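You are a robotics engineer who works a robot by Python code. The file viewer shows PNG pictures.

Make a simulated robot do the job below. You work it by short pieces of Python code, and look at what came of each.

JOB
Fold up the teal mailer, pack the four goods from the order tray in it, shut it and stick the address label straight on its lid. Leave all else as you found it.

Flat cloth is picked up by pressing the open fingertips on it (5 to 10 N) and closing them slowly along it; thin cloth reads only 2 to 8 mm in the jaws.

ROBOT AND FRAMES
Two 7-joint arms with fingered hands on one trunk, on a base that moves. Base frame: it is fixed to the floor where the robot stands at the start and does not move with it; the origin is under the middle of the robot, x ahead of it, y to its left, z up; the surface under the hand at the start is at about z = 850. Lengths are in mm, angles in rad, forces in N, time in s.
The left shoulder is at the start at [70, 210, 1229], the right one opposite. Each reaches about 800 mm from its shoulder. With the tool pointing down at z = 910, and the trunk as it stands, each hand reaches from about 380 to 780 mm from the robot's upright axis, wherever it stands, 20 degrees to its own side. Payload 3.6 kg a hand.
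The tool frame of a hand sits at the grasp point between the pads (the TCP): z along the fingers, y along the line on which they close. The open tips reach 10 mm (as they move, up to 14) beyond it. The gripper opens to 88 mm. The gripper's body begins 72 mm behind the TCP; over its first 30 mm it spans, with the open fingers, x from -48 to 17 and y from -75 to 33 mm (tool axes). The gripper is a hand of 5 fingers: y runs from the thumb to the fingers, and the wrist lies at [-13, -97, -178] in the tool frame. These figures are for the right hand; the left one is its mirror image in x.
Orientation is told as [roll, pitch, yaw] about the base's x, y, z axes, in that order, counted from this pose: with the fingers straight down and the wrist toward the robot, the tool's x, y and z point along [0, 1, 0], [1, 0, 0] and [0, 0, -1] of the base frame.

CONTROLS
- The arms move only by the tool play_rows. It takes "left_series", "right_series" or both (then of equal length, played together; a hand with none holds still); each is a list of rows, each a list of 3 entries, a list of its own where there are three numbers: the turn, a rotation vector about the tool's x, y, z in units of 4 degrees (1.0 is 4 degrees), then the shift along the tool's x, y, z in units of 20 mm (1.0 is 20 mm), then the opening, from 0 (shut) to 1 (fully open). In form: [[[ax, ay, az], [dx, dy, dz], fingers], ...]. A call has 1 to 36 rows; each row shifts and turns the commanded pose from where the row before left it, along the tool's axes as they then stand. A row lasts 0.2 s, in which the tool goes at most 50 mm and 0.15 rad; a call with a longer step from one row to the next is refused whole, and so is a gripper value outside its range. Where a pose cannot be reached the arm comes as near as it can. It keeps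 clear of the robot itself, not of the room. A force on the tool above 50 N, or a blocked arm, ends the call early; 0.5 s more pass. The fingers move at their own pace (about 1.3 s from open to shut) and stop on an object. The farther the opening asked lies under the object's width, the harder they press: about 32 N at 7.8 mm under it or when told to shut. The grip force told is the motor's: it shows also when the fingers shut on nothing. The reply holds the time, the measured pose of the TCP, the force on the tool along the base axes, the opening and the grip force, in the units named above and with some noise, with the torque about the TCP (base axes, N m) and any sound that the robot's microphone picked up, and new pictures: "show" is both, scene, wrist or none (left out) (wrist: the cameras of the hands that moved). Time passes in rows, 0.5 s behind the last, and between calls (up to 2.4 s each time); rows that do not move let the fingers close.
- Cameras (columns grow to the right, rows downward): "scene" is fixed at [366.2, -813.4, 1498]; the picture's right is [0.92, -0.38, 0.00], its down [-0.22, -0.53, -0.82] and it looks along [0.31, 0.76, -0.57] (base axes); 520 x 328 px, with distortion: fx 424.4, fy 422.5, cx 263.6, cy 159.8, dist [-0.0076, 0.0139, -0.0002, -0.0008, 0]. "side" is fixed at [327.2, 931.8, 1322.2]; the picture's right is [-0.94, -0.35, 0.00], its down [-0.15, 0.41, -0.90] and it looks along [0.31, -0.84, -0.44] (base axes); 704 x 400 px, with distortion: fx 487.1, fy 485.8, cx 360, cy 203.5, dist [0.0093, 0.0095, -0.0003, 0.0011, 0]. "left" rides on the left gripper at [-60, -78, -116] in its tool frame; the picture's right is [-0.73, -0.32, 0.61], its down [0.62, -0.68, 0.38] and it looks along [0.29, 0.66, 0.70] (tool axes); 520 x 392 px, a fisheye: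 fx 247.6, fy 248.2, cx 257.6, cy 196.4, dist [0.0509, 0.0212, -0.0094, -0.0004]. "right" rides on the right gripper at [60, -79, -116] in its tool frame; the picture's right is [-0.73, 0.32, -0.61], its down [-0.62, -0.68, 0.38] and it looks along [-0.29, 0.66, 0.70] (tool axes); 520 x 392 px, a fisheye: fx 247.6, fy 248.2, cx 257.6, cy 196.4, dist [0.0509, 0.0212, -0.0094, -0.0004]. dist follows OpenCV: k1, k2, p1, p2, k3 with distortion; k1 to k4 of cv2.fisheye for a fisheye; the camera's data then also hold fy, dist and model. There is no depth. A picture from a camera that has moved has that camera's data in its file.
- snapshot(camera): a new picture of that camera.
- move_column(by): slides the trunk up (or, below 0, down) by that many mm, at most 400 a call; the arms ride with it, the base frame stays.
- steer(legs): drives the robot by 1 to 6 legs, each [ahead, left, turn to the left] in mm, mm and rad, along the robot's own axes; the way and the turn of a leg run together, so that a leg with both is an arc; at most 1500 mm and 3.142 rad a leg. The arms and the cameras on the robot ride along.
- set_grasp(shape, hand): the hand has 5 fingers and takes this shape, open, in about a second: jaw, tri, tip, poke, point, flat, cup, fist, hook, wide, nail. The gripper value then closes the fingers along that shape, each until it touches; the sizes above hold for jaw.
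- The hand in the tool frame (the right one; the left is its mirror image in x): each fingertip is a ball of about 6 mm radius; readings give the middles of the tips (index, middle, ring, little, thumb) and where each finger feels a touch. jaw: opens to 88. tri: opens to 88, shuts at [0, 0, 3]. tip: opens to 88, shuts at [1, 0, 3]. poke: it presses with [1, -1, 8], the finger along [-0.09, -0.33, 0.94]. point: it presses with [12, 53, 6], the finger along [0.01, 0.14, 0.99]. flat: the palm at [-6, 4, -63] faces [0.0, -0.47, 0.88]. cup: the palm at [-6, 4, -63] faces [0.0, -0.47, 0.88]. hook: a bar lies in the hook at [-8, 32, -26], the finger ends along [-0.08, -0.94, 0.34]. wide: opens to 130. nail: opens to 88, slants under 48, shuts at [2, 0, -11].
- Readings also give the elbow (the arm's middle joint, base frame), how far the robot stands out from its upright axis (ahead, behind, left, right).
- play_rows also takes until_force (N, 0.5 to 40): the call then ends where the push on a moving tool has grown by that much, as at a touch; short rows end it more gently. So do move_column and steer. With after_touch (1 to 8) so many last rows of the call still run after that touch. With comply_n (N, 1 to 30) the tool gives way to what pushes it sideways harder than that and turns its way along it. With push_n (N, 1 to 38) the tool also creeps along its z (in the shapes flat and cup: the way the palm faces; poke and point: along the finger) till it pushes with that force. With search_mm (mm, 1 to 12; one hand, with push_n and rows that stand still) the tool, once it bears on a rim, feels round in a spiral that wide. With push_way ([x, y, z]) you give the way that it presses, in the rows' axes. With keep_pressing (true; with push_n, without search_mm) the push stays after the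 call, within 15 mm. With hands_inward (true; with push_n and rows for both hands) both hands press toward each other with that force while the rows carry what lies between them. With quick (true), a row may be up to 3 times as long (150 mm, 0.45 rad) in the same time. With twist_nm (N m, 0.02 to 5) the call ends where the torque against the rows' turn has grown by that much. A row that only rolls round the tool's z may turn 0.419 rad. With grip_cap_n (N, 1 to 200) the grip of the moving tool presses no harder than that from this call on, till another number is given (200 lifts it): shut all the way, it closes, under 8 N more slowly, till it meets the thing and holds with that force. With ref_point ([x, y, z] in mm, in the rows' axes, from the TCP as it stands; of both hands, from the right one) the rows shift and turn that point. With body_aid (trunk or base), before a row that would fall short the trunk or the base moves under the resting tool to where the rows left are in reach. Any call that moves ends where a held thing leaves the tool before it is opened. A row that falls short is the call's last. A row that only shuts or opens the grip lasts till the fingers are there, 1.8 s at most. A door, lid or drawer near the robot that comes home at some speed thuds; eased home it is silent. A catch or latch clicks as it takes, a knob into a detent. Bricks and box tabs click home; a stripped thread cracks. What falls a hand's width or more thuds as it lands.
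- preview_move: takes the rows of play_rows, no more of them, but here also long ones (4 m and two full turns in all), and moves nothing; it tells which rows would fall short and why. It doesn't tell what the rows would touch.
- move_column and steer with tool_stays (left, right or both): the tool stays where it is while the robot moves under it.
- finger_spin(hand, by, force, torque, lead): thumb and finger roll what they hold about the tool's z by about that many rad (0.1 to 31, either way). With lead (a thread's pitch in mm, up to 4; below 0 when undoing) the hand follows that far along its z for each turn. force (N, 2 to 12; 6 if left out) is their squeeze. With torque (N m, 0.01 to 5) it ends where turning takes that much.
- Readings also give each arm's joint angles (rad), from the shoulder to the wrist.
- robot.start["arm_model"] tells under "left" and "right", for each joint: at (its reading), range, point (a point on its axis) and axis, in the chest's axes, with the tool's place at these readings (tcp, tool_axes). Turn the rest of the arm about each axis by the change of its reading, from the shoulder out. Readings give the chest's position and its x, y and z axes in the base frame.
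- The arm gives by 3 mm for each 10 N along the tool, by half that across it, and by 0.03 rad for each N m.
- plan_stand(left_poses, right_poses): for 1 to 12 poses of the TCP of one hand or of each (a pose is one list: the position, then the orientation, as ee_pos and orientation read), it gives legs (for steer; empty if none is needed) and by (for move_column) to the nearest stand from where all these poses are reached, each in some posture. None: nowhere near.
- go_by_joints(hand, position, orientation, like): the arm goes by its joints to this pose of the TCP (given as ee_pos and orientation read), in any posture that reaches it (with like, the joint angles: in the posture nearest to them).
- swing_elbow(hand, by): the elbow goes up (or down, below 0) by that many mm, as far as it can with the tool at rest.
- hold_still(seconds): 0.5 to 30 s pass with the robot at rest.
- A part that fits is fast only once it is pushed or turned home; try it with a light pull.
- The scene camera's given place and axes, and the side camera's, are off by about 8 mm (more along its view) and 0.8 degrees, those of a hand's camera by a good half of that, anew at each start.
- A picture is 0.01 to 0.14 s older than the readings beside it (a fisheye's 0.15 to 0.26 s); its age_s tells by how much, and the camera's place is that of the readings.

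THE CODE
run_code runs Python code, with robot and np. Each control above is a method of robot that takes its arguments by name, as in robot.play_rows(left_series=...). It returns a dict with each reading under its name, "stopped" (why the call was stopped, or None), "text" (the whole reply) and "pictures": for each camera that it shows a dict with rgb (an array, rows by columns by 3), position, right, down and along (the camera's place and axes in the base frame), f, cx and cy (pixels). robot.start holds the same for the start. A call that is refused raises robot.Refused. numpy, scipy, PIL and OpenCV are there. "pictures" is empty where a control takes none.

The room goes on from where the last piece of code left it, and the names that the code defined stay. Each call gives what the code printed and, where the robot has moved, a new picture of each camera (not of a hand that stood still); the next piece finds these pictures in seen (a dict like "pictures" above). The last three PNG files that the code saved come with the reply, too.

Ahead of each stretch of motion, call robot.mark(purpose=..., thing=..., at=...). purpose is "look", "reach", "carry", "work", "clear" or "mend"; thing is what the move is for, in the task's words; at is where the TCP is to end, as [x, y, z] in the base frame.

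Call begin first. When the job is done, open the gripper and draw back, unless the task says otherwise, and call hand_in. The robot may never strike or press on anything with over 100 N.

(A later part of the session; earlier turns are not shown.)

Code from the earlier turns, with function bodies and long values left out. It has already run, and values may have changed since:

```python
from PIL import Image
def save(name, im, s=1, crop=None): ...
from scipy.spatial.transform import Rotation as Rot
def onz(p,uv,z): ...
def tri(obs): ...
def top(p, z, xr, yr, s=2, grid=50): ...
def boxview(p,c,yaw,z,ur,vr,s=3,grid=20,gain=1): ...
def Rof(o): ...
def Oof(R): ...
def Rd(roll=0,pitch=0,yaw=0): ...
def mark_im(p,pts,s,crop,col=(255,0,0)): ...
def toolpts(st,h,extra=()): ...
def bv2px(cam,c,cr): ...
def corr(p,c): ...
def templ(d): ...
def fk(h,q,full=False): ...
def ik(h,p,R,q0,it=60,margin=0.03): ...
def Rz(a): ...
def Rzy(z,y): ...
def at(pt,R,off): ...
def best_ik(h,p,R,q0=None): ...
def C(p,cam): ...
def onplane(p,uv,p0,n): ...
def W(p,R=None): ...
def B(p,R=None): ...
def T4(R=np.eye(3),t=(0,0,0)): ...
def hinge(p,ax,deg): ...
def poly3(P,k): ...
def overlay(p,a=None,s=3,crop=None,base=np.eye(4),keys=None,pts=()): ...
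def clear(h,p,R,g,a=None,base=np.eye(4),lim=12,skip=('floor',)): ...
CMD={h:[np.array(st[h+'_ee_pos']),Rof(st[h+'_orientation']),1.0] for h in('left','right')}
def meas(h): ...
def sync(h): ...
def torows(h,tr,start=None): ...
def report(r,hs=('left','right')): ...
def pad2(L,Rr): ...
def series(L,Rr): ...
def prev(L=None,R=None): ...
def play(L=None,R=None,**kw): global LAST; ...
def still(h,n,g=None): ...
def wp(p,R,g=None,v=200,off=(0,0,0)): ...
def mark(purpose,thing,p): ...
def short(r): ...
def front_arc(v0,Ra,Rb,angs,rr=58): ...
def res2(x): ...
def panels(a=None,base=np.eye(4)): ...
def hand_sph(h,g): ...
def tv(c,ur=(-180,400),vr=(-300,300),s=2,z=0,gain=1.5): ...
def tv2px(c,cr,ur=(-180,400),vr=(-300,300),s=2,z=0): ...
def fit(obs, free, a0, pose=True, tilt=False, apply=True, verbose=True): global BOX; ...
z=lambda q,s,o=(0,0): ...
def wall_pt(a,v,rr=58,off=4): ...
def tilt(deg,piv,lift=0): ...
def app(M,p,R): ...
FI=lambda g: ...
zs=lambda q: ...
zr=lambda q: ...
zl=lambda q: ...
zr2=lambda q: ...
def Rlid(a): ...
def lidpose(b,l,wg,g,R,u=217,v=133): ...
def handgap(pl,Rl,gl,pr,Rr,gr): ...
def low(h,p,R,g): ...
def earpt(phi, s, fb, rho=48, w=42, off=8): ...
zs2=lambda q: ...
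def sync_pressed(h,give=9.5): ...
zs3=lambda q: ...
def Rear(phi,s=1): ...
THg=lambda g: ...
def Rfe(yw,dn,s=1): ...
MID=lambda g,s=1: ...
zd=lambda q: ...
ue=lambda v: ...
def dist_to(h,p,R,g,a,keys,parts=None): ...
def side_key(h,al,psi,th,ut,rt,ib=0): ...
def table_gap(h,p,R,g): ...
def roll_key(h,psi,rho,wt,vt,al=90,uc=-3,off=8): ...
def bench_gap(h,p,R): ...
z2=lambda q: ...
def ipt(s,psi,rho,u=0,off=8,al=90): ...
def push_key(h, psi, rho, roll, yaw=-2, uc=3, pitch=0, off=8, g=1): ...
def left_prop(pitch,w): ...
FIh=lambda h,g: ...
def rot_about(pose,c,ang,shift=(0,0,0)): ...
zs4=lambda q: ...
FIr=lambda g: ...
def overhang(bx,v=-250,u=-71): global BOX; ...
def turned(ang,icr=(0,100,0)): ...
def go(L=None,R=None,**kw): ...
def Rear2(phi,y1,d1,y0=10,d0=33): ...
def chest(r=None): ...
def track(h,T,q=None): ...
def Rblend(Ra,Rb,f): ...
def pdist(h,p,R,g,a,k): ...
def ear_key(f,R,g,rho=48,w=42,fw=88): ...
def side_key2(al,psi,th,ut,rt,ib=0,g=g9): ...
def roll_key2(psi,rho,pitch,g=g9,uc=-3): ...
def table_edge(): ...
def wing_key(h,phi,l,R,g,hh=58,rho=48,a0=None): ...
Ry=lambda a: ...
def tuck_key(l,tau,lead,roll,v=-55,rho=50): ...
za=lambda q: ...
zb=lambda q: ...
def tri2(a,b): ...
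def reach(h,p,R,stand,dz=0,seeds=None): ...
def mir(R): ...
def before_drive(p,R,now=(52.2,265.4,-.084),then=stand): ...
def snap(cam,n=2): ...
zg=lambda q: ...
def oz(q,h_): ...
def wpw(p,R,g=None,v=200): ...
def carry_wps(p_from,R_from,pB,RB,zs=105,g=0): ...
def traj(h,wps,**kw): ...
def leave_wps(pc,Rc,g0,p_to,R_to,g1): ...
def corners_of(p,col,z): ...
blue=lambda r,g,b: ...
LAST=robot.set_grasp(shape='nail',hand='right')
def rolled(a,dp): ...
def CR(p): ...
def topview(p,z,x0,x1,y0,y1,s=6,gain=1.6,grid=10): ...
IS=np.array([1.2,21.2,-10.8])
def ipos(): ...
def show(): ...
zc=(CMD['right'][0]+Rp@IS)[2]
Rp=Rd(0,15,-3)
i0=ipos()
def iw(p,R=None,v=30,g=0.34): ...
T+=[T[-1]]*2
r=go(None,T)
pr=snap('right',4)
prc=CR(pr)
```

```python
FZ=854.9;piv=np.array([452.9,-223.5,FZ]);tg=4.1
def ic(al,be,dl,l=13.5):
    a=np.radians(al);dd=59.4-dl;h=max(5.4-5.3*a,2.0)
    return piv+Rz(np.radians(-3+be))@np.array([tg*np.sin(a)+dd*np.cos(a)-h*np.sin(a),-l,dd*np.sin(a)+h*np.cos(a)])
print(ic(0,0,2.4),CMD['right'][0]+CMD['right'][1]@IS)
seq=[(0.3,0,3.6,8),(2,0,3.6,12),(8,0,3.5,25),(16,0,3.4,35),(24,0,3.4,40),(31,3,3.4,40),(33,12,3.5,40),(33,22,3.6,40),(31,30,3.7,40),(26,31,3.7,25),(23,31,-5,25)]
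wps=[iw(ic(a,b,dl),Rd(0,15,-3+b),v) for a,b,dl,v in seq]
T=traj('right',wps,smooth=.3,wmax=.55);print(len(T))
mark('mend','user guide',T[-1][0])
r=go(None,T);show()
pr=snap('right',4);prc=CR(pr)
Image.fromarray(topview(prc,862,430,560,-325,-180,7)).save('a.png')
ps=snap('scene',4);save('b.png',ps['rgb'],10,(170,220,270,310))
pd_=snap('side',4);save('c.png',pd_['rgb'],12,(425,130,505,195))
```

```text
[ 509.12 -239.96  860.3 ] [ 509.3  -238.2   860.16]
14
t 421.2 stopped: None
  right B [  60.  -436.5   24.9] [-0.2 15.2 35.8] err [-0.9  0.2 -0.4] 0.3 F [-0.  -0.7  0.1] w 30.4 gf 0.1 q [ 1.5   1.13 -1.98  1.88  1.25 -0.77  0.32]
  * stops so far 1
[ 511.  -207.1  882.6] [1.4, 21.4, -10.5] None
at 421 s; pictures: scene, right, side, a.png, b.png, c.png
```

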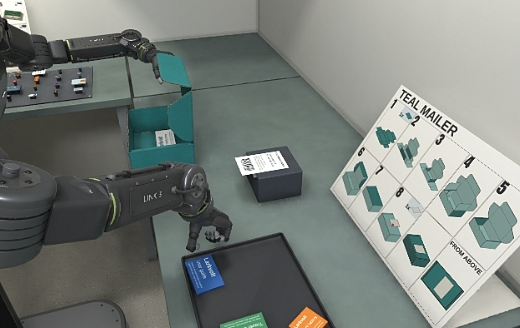

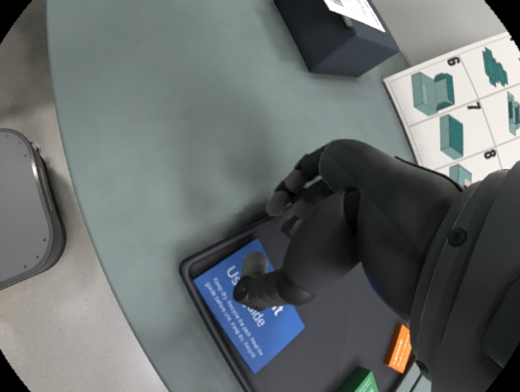

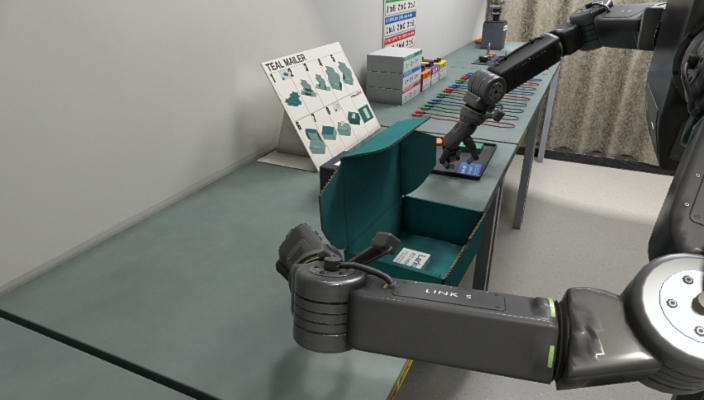

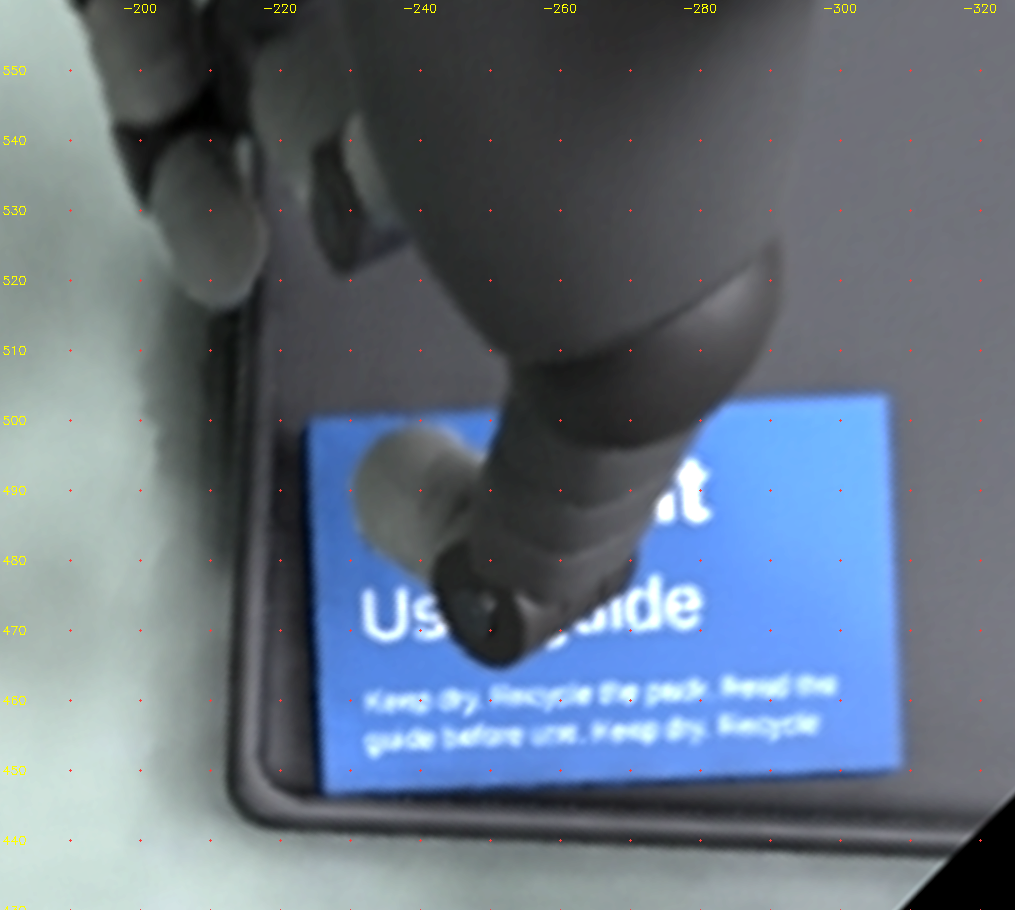

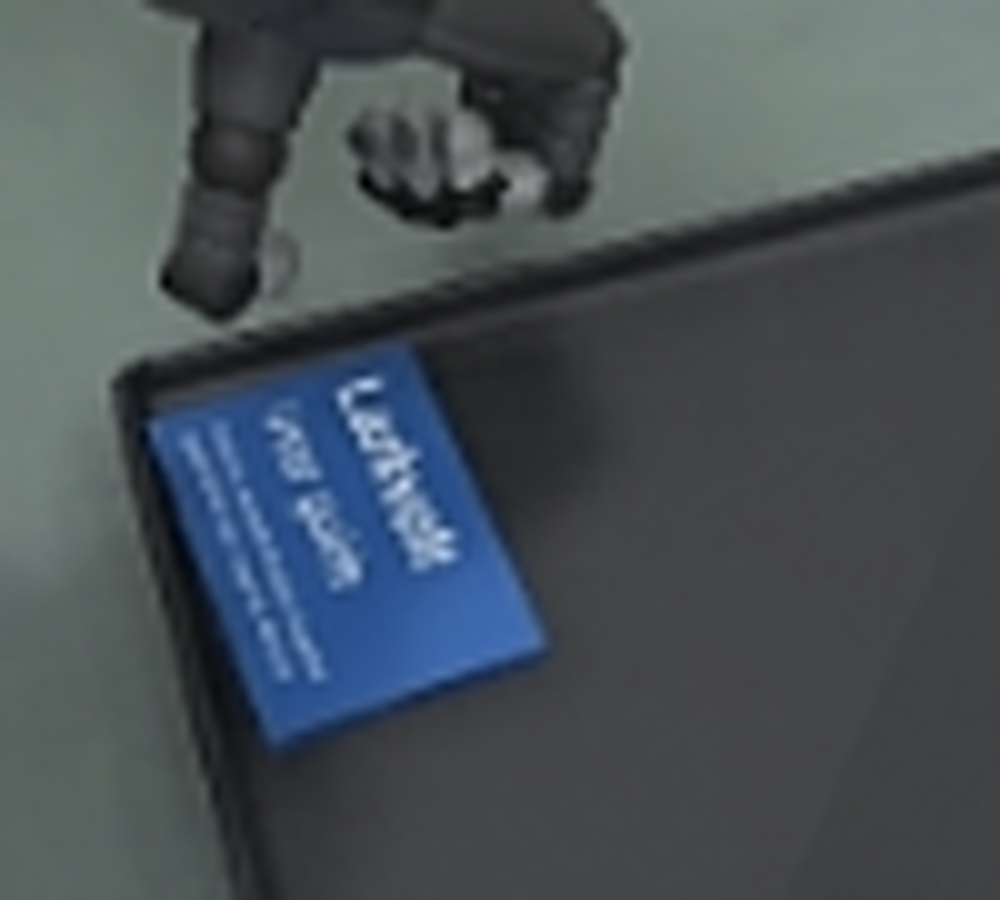

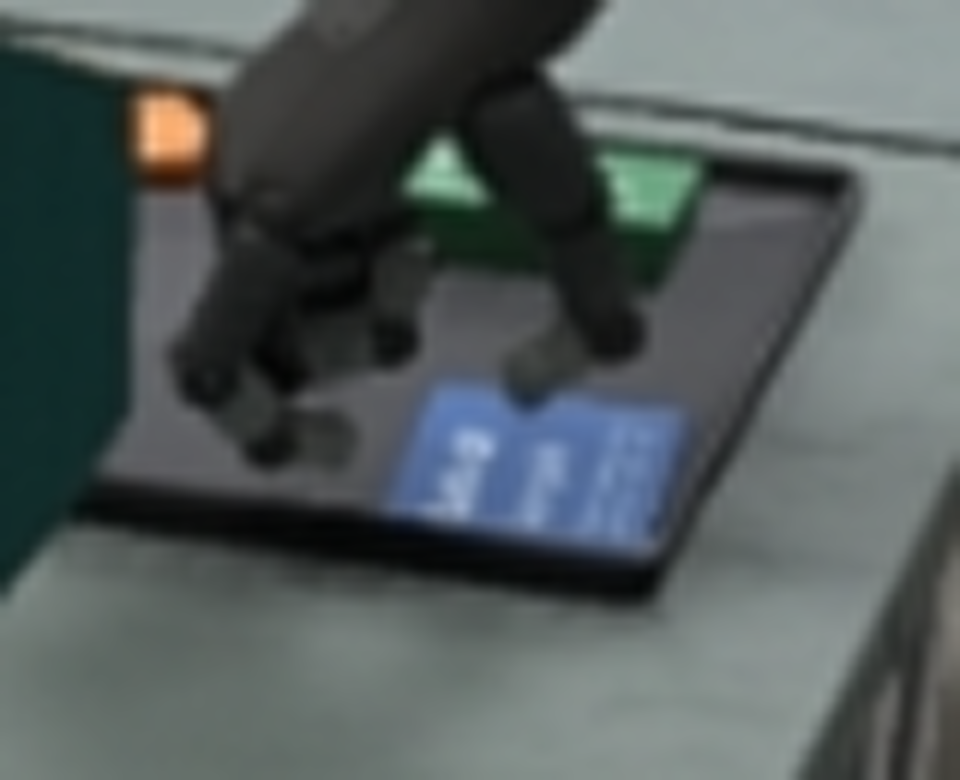

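```python
Image.fromarray(topview(prc,858.9,430,560,-325,-180,7)).save('a.png')
print(corners_of(prc,blue,858.9))
save('b.png',pr['rgb'],10,(250,160,340,240))
```

```text
(((476.620849609375, -268.2431945800781), (54.725914001464844, 84.2940444946289), 2.1774282455444336), array([[ 447.68, -227.17],
       [ 450.88, -311.4 ],
       [ 505.57, -309.32],
       [ 502.36, -225.09]], dtype=float32))
at 421 s; pictures: a.png, b.png
```

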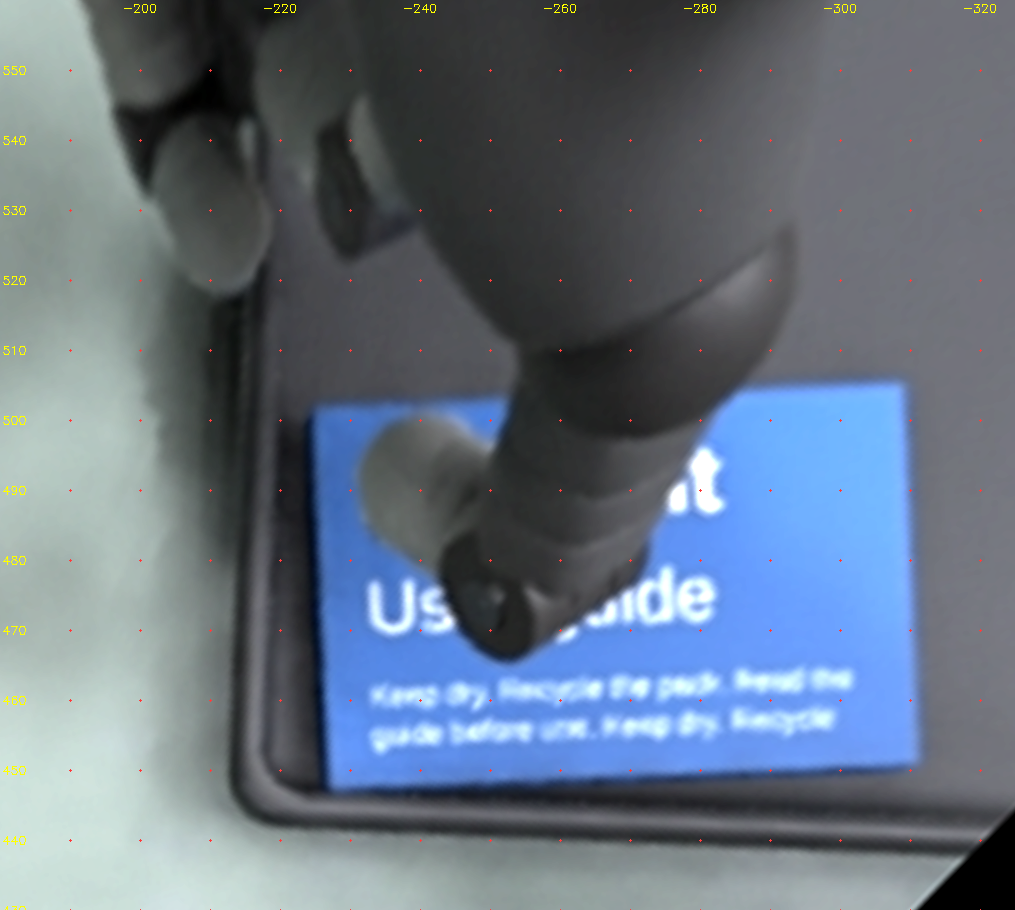

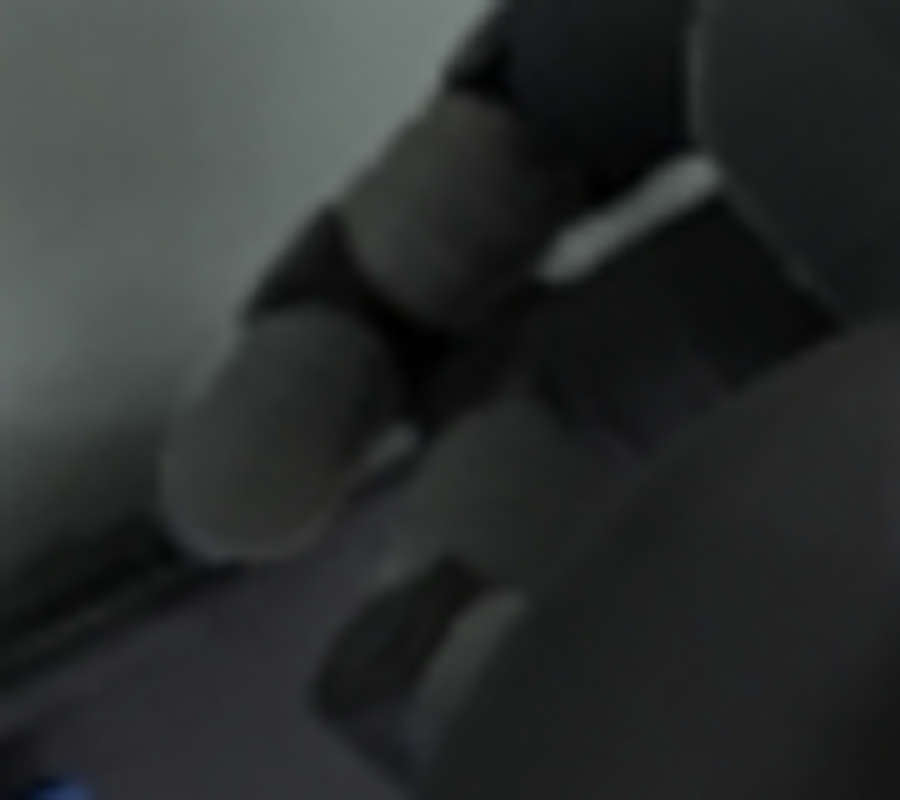

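```python
sync('right');Rp=Rd(0,14,2)
mark('mend','user guide',np.array([508,-234,871])-Rp@IS)
T=traj('right',[iw([516,-226,876],Rd(0,14.5,10),v=70),iw([514.5,-234.3,864.5],Rp,v=50)],smooth=.4)
r=go(None,T)
T=traj('right',[iw([513,-234.3,858],Rp,v=10)],smooth=0)
r=go(None,T,until_force=1.6);show();sync('right')
pr=snap('right',4);prc=CR(pr)
Image.fromarray(topview(prc,858.9,430,560,-325,-180,7)).save('a.png')
```

```text
t 422.6 stopped: None
  right B [  63.5 -455.3    5.3] [ 0.3 14.3  9.7] err [ 0.9 -1.8 -1. ] 0.5 F [0.3 0.  0.6] w 30.4 gf 0.0 q [ 1.4   1.15 -1.93  1.89  0.97 -0.83  0.92]
  * stops so far 1
t 424.0 stopped: stopped in row 4 (right hand): the force on the tool changed by as much as was asked; the commanded pose now lies on the row's line, as far along as the tool got
  right B [  63.5 -453.7    2.4] [ 0.3 14.2  9.7] err [2.3 0.  2.6] 0.4 F [-0.4 -0.2  0.8] w 30.7 gf 0.1 q [ 1.39  1.15 -1.93  1.89  0.96 -0.83  0.93]
  * right_touch [[3.8, 24.9, -4.1], None, None, None, None]
  * stops so far 1
  * stopped in row 4 (right hand) the force on the tool changed by as much as was asked; the commanded pose now lies on the row's line, as far along as the tool got
[ 515.4 -234.7  860.5] [1.4, 21.4, -10.5] [[3.8, 24.9, -4.1], None, None, None, None]
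contact [ 1.7  2.5 -7. ]
at 424 s; pictures: scene, right, side, a.png
```

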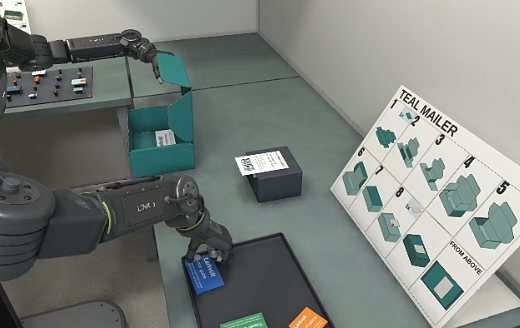

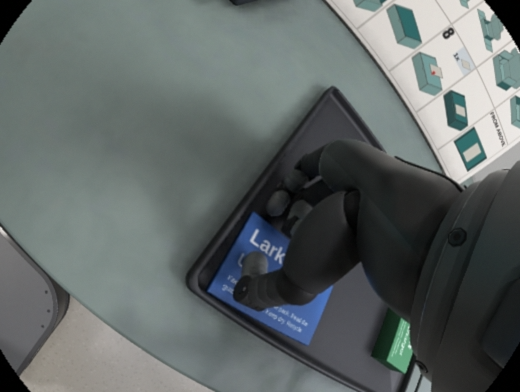

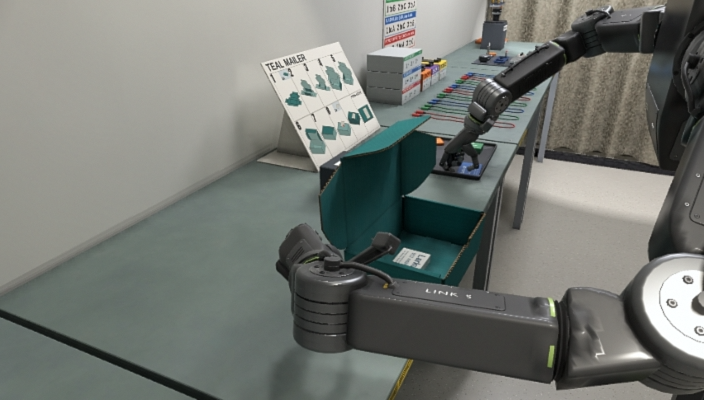

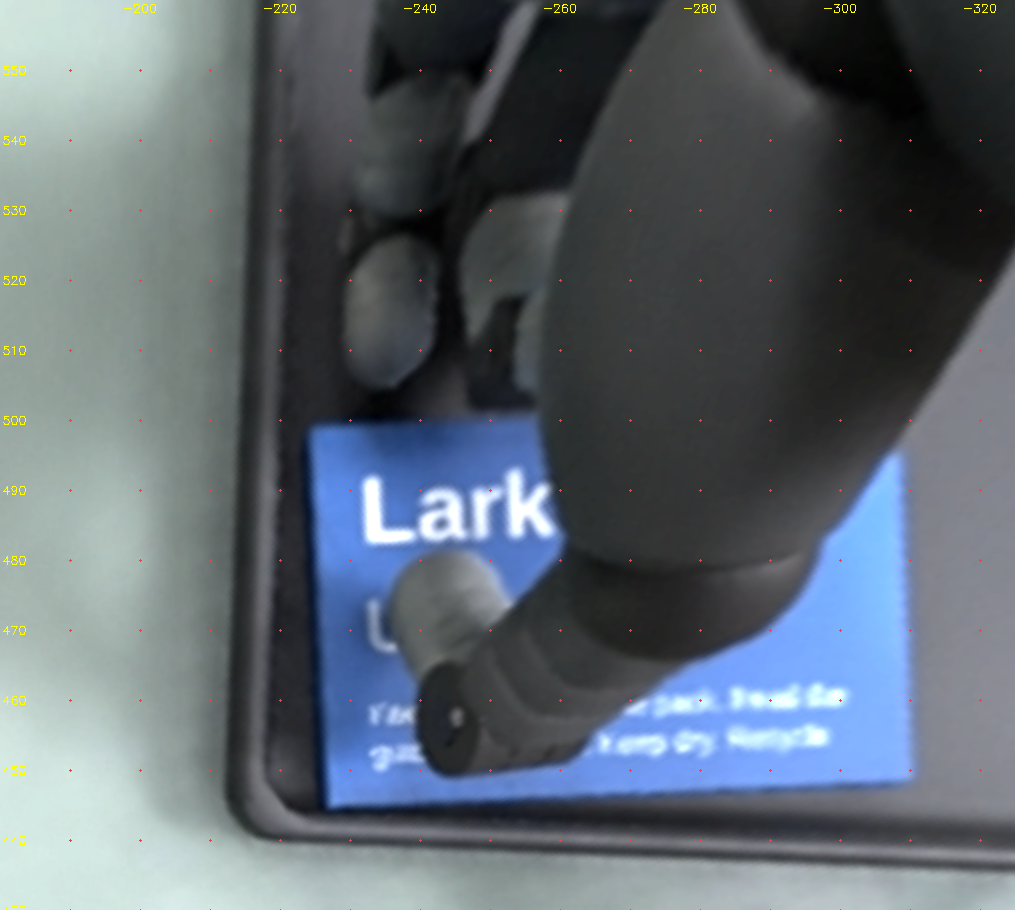

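```python
p0,Rs0,_=CMD['right'];i0=p0+Rs0@IS
b0=2.2;NC=Rs0.T@(Rz(np.radians(b0))@np.array([-7,0,-3.]))+IS   # contact point in tool frame
def strut(al,be,l=9.0,k=0.5):
    a=np.radians(al)
    c=Rz(np.radians(b0+be))@np.array([54.3*np.cos(a)+2*np.sin(a),-l,54.3*np.sin(a)])
    Rh=Rz(np.radians(b0+be))@Rot.from_rotvec([0,-k*a,0]).as_matrix()@Rz(np.radians(-b0))@Rs0
    return c-Rh@NC,Rh
off=p0-strut(0,0)[0]+Rz(np.radians(b0))@np.array([-2.5,0,0.2])
T=[[strut(a,0)[0]+off,strut(a,0)[1],0.34] for a in (0,0,0,0,1,3,6,10,14,14)]
way=Rs0.T@(Rz(np.radians(b0))@np.array([-1,0.08,0]));way/=np.linalg.norm(way)
r=go(None,T,push_n=2.0,push_way=[float(x) for x in way]);show()
pr=snap('right',3);save('a.png',pr['rgb'],6,(170,160,340,350))
pd_=snap('side',3);save('c.png',pd_['rgb'],12,(425,130,505,195))
ps=snap('scene',3);save('b.png',ps['rgb'],10,(170,220,270,310))
```

```text
t 426.5 stopped: None
  right B [  54.7 -456.1   12.1] [0.3 7.1 9.7] err [-5.7 -1.9 -1.7] 0.2 F [ 0.5 -0.3 -0.3] w 30.8 gf 0.0 q [ 1.35  1.24 -1.9   2.01  0.75 -0.79  1.06]
  * stops so far 1
[ 505.4 -235.9  873. ] [1.4, 21.4, -10.5] None
at 427 s; pictures: scene, right, side, a.png, c.png, b.png
```

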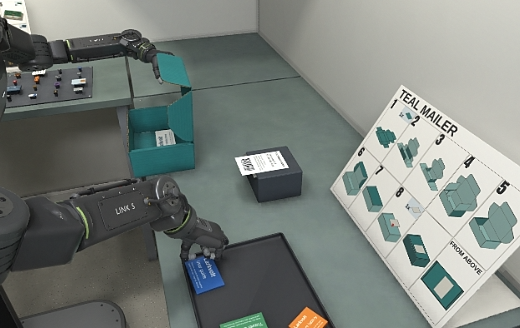

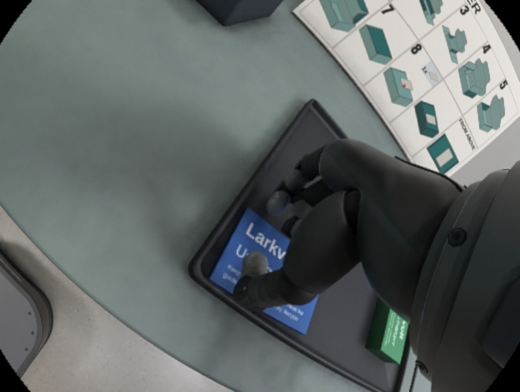

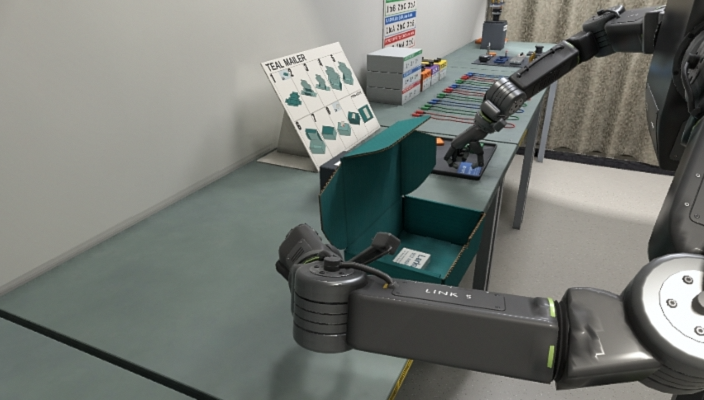

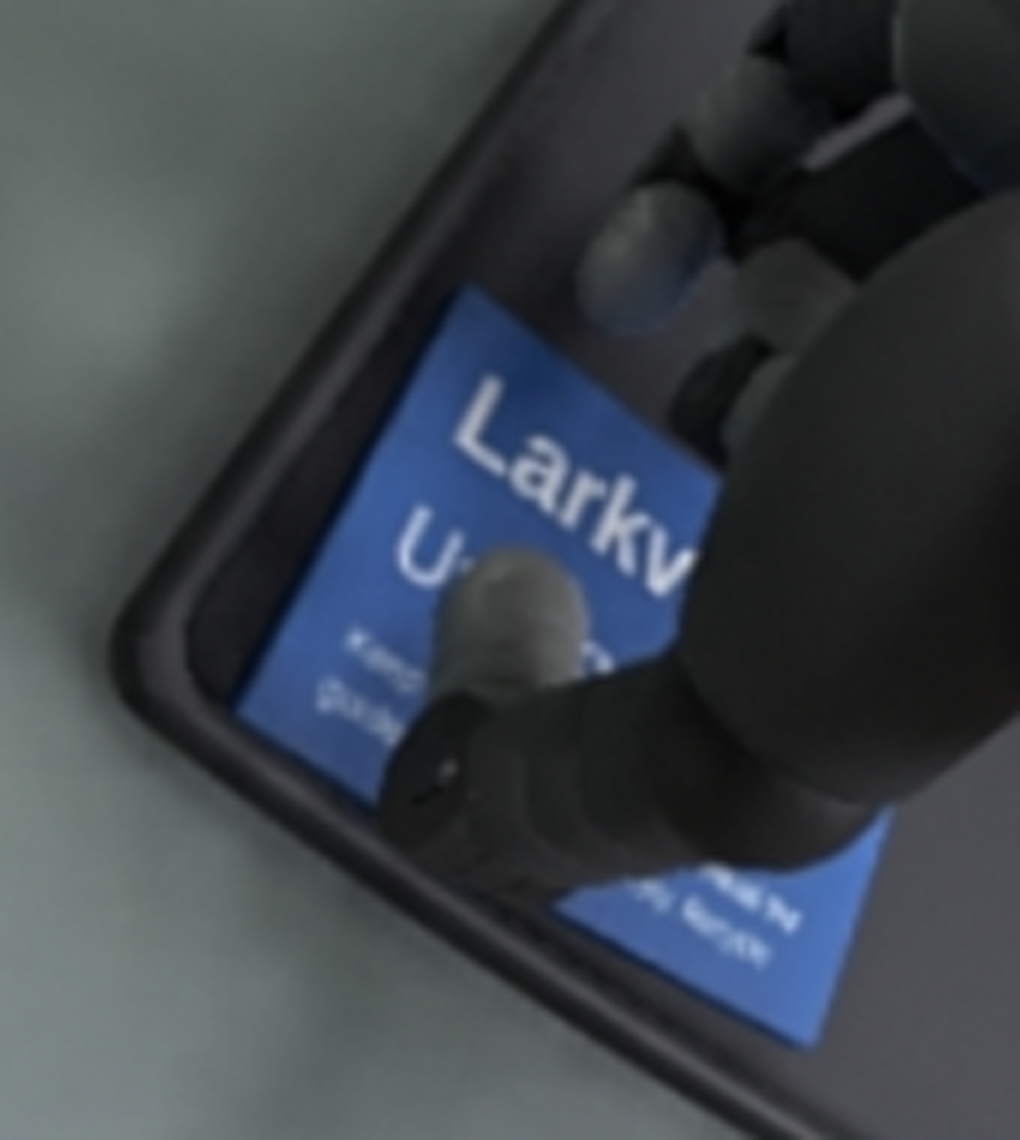

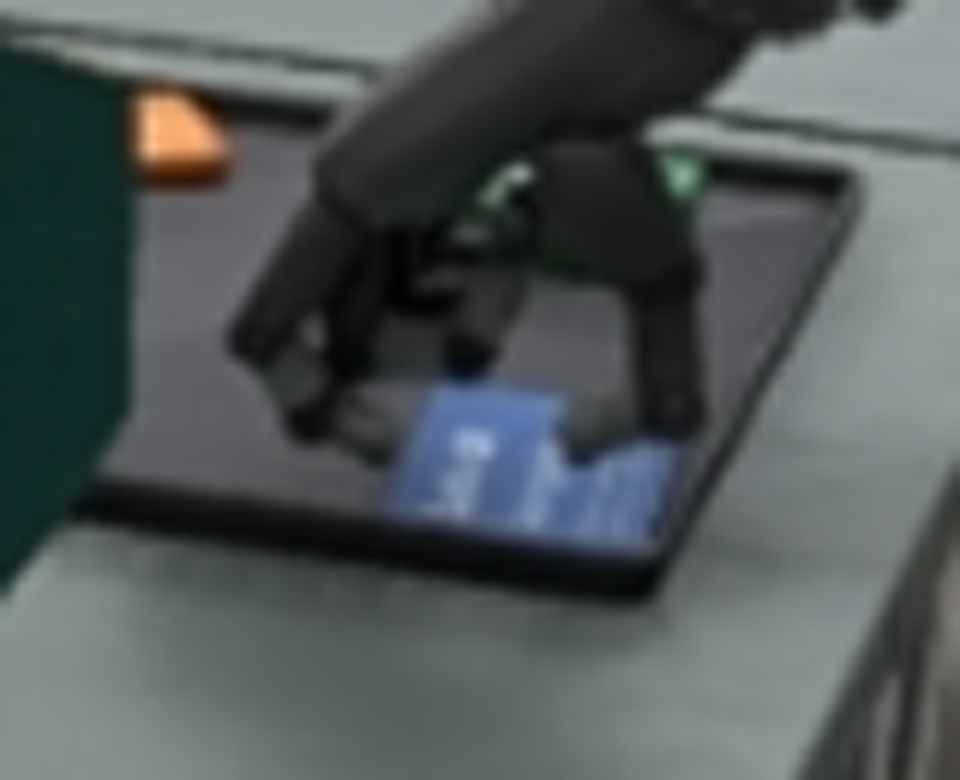

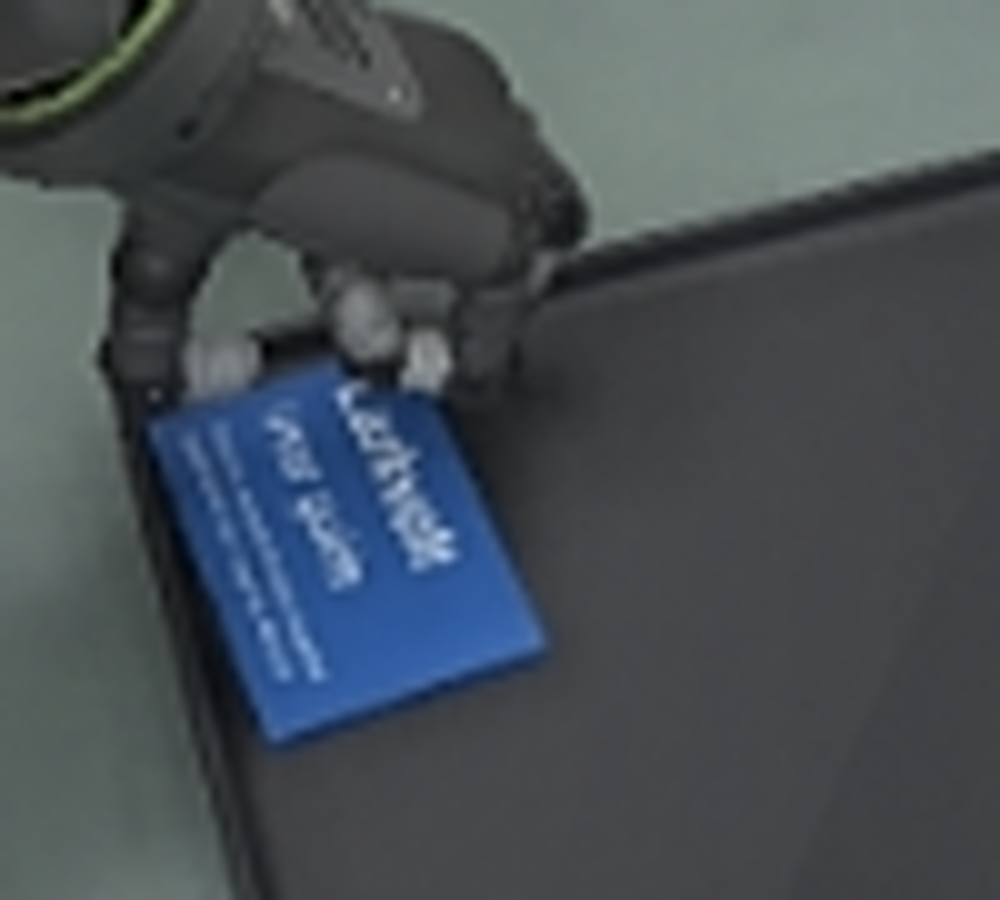

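```python
sync('right');Rp=Rd(0,14,2)
T=traj('right',[iw([511.5,-234.3,866],Rp,v=40),iw([511.5,-234.3,860.8],Rp,v=20)],smooth=0)
T+=[T[-1]]
r=go(None,T);show()
e=ipos()-(CMD['right'][0]+Rp@IS);print('err',e)
zt=860.6-e[2]
T=traj('right',[iw([509.5,-234.3,zt],Rp,v=10),iw([500,-234.6,zt],Rp,v=8)],smooth=0)
r=go(None,T,until_force=1.8);show()
pr=snap('right',3);save('a.png',pr['rgb'],8,(220,150,330,260))
prc=CR(pr);Image.fromarray(topview(prc,858.9,430,560,-325,-180,7)).save('b.png')
```

```text
t 427.5 stopped: None
  right B [  59.6 -452.6    5.4] [-0.2 13.7  9.6] err [-0.1  1.3  2.8] 0.4 F [ 0.6 -0.1 -0.1] w 30.8 gf 0.1 q [ 1.38  1.16 -1.91  1.92  0.94 -0.85  0.95]
  * stops so far 1
[ 511.6 -233.   863.7] [1.4, 21.4, -10.5] None
err [0.1  1.27 2.87]
t 428.7 stopped: stopped in row 4 (right hand): the force on the tool changed by as much as was asked; the commanded pose now lies on the row's line, as far along as the tool got
  right B [  57.7 -453.     1.2] [-0.2 13.8  9.6] err [9.3 2.7 1.6] 0.4 F [-0.7 -0.7  1.4] w 30.5 gf 0.0 q [ 1.37  1.16 -1.91  1.91  0.93 -0.84  0.95]
  * right_touch [[3.6, 24.3, -6.1], None, None, None, None]
  * stops so far 1
  * stopped in row 4 (right hand) the force on the tool changed by as much as was asked; the commanded pose now lies on the row's line, as far along as the tool got
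[ 509.6 -233.2  859.4] [1.4, 20.2, -11.6] [[3.6, 24.3, -6.1], None, None, None, None]
contact [ 2.6  2.3 -6.3]
at 429 s; pictures: scene, right, side, a.png, b.png
```

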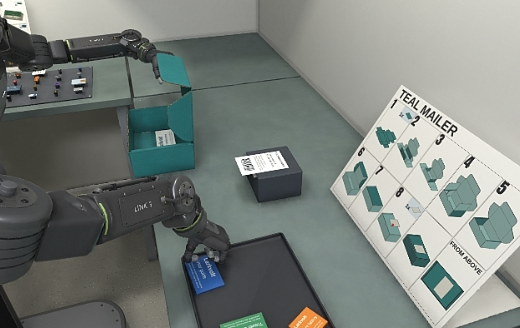

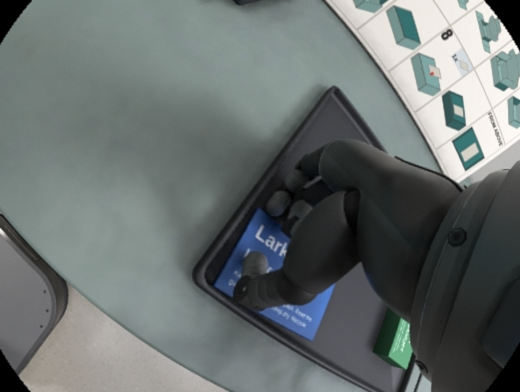

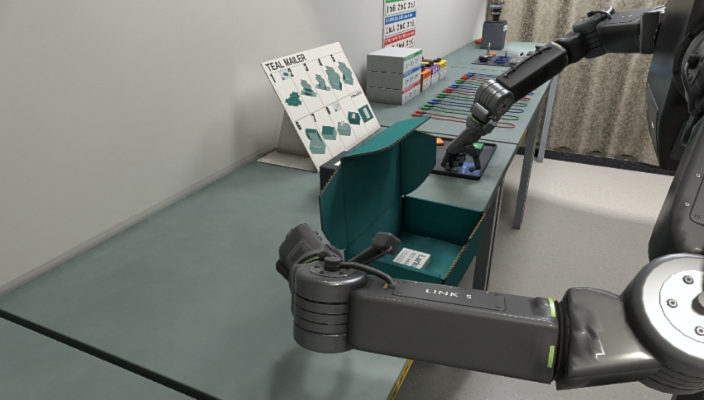

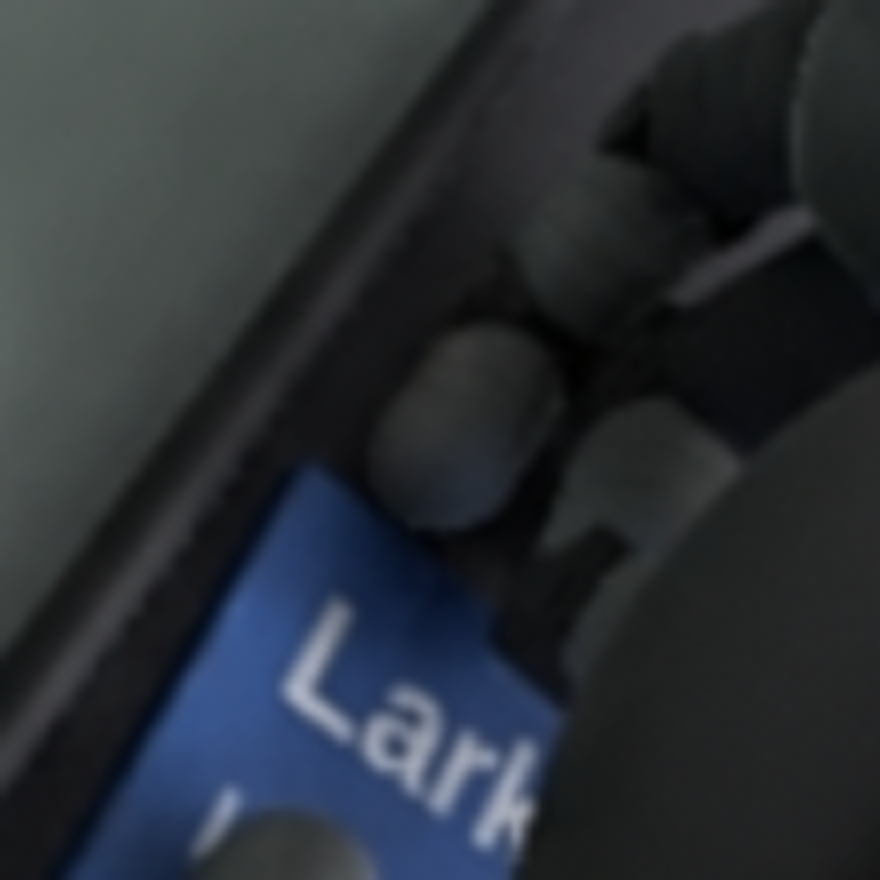

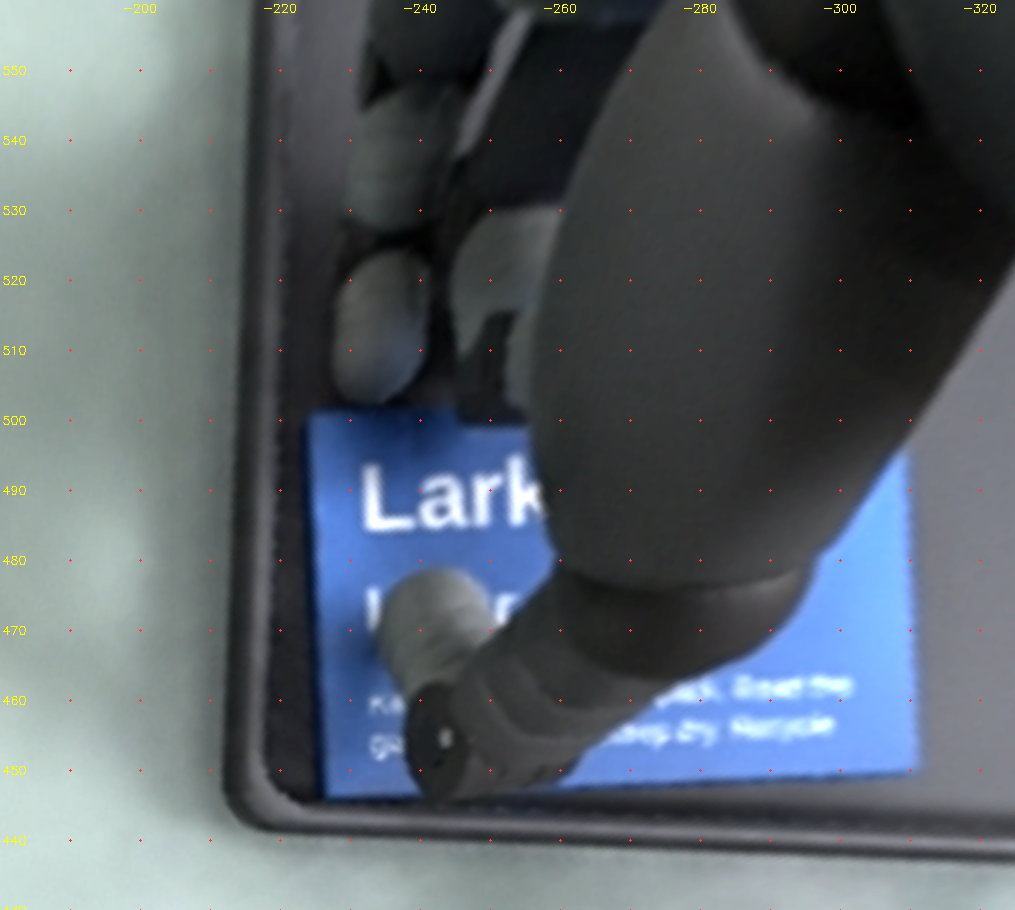

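```python
sync('right');p0,Rs0,_=CMD['right']
p1=p0+[-4.2,-0.3,1.0]
T=[[p0+[-2,0,0.7],Rs0,0.34]]+[[p1,Rs0,0.34]]*3
r=go(None,T);show();print(r['right_ft_torque'])
pr=snap('right',3);save('a.png',pr['rgb'],8,(220,150,330,260))
```

```text
t 429.6 stopped: None
  right B [  55.8 -454.1    2.9] [ 0.1 13.9  9.6] err [ 2.2 -0.2  0.7] 0.3 F [0.9 0.1 2.9] w 31.4 gf 0.0 q [ 1.37  1.17 -1.91  1.92  0.93 -0.84  0.95]
  * left_mean force [-0.72, -0.1, 0.2]
  * right_mean force [0.77, 0.46, 2.89]
  * right_touch [[1.9, 26.5, -4.7], None, None, None, None]
  * stops so far 1
[ 507.6 -234.1  861.1] [0.8, 21.3, -10.4] [[1.9, 26.5, -4.7], None, None, None, None]
contact [ 3.6  1.2 -6.8]
[-0.02, -0.06, -0.02]
at 430 s; pictures: scene, side, a.png
```

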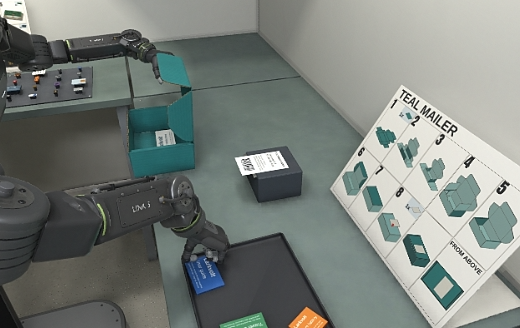

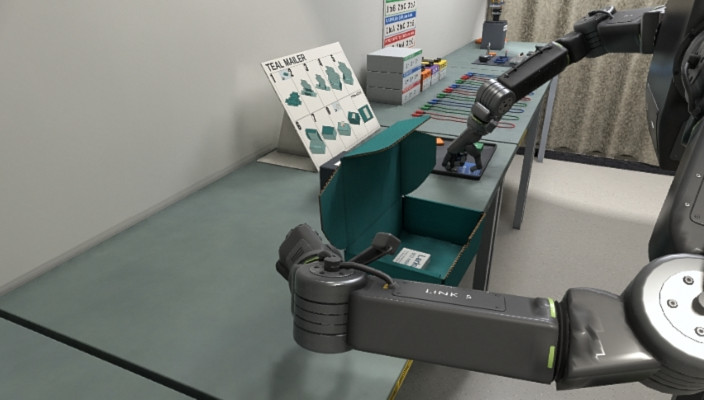

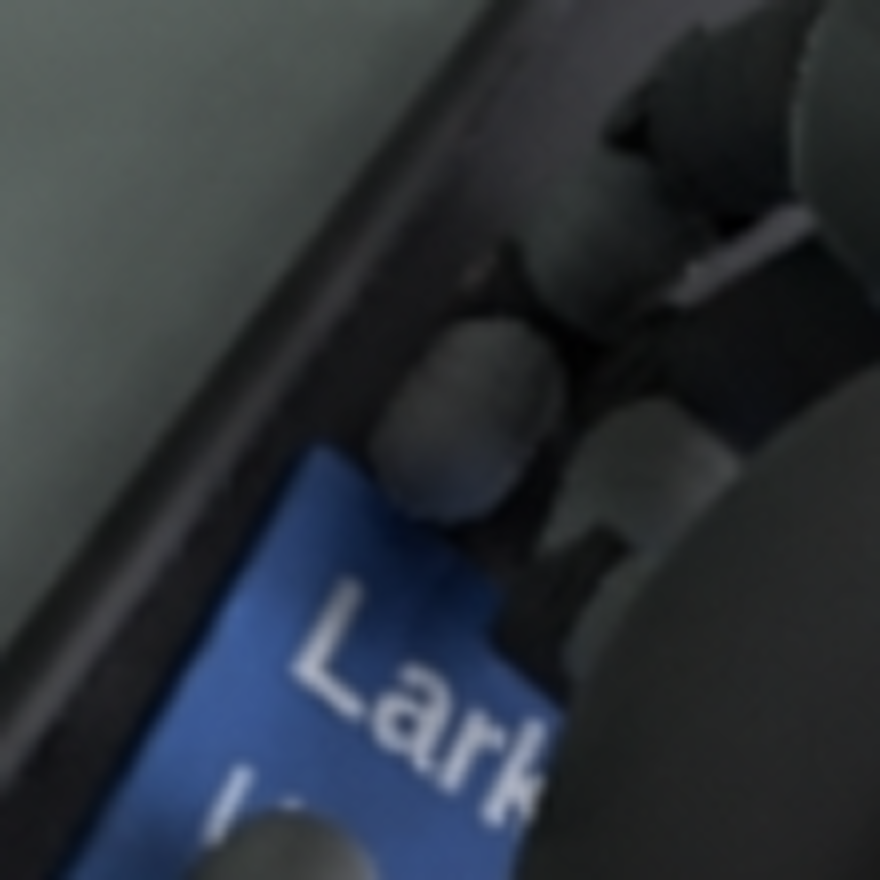

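```python
p1=CMD['right'][0]+[-3.0,0,0.2]
r=go(None,[[p1,Rs0,0.34]]*4);show();print(r['right_ft_torque'])
pr=snap('right',3);save('a.png',pr['rgb'],8,(220,150,330,260))
```

```text
t 430.5 stopped: None
  right B [  53.  -453.7    2.5] [ 0.1 13.8  9.6] err [2.4 0.6 0.1] 0.3 F [2.3 0.1 2.2] w 31.2 gf 0.1 q [ 1.37  1.18 -1.91  1.93  0.92 -0.84  0.95]
  * left_mean force [-0.19, 0.04, -0.13]
  * right_mean force [1.88, -0.56, 3.39]
  * right_touch [[1.5, 22.8, -5.4], None, None, None, None]
  * stops so far 1
[ 504.9 -233.3  860.7] [0.8, 21.3, -10.4] [[1.5, 22.8, -5.4], None, None, None, None]
contact [ 0.2  0.7 -5.2]
[0.02, -0.04, 0.01]
at 431 s; pictures: scene, side, a.png
```

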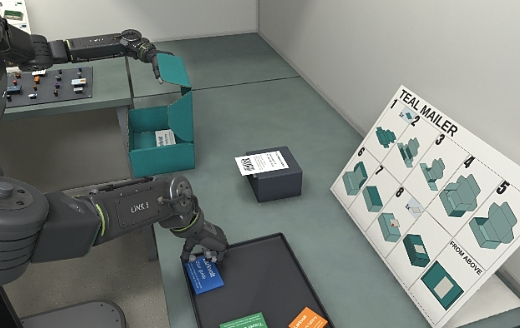

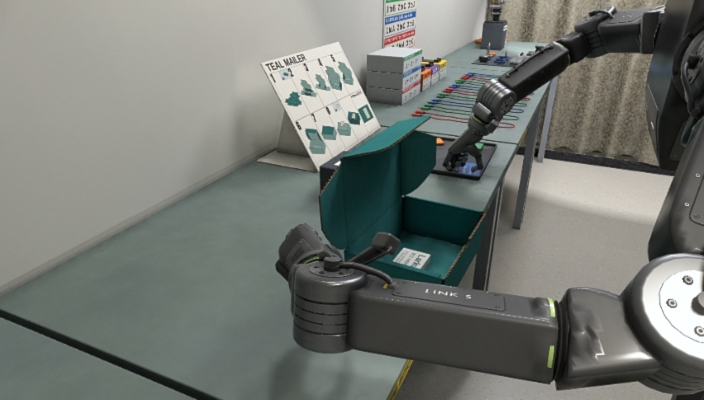

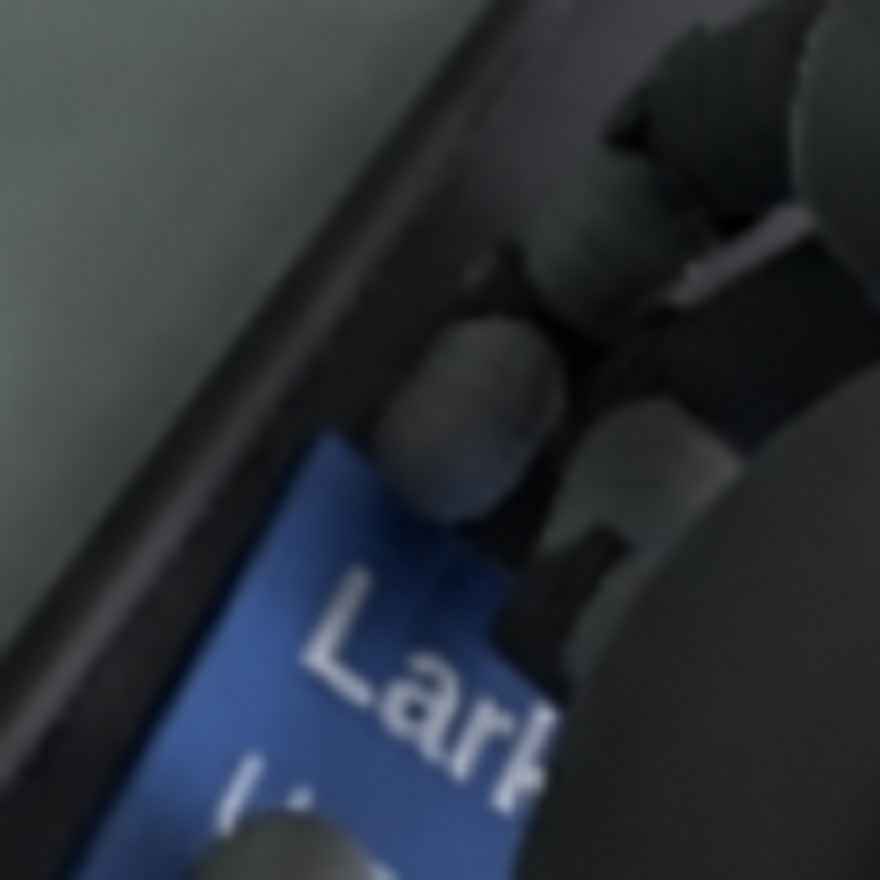

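```python
p0,Rs0,_=CMD['right']
NC=Rs0.T@(Rz(np.radians(b0))@np.array([-5.5,0,-2.]))+IS
off=p0-strut(0,0,k=.25)[0]
T=[[strut(a,0,k=.25)[0]+off,strut(a,0,k=.25)[1],0.34] for a in (1.5,4.5,9,13,16,16)]
way=Rs0.T@(Rz(np.radians(b0))@np.array([-1,0.08,-0.08]));way/=np.linalg.norm(way)
r=go(None,T,push_n=1.8,push_way=[float(x) for x in way]);show()
pr=snap('right',2);save('a.png',pr['rgb'],6,(170,160,340,350))
pd_=snap('side',2);save('c.png',pd_['rgb'],12,(425,130,505,195))
ps=snap('scene',2);save('b.png',ps['rgb'],10,(170,220,270,310))
```

```text
t 432.1 stopped: None
  right B [  51.1 -454.6   16. ] [-0.2 10.   9.5] err [ 1.8 -0.  -0.1] 0.3 F [ 0.9 -0.1  0.3] w 30.2 gf 0.1 q [ 1.36  1.23 -1.89  2.    0.83 -0.84  1.01]
  * right_touch [[-2.0, 15.6, -6.0], None, None, None, None]
  * stops so far 1
[ 502.5 -233.9  875.7] [0.5, 20.0, -11.1] [[-2.0, 15.6, -6.0], None, None, None, None]
contact [-5.1 -2.7 -4.2]
at 432 s; pictures: scene, right, side, a.png, c.png, b.png
```

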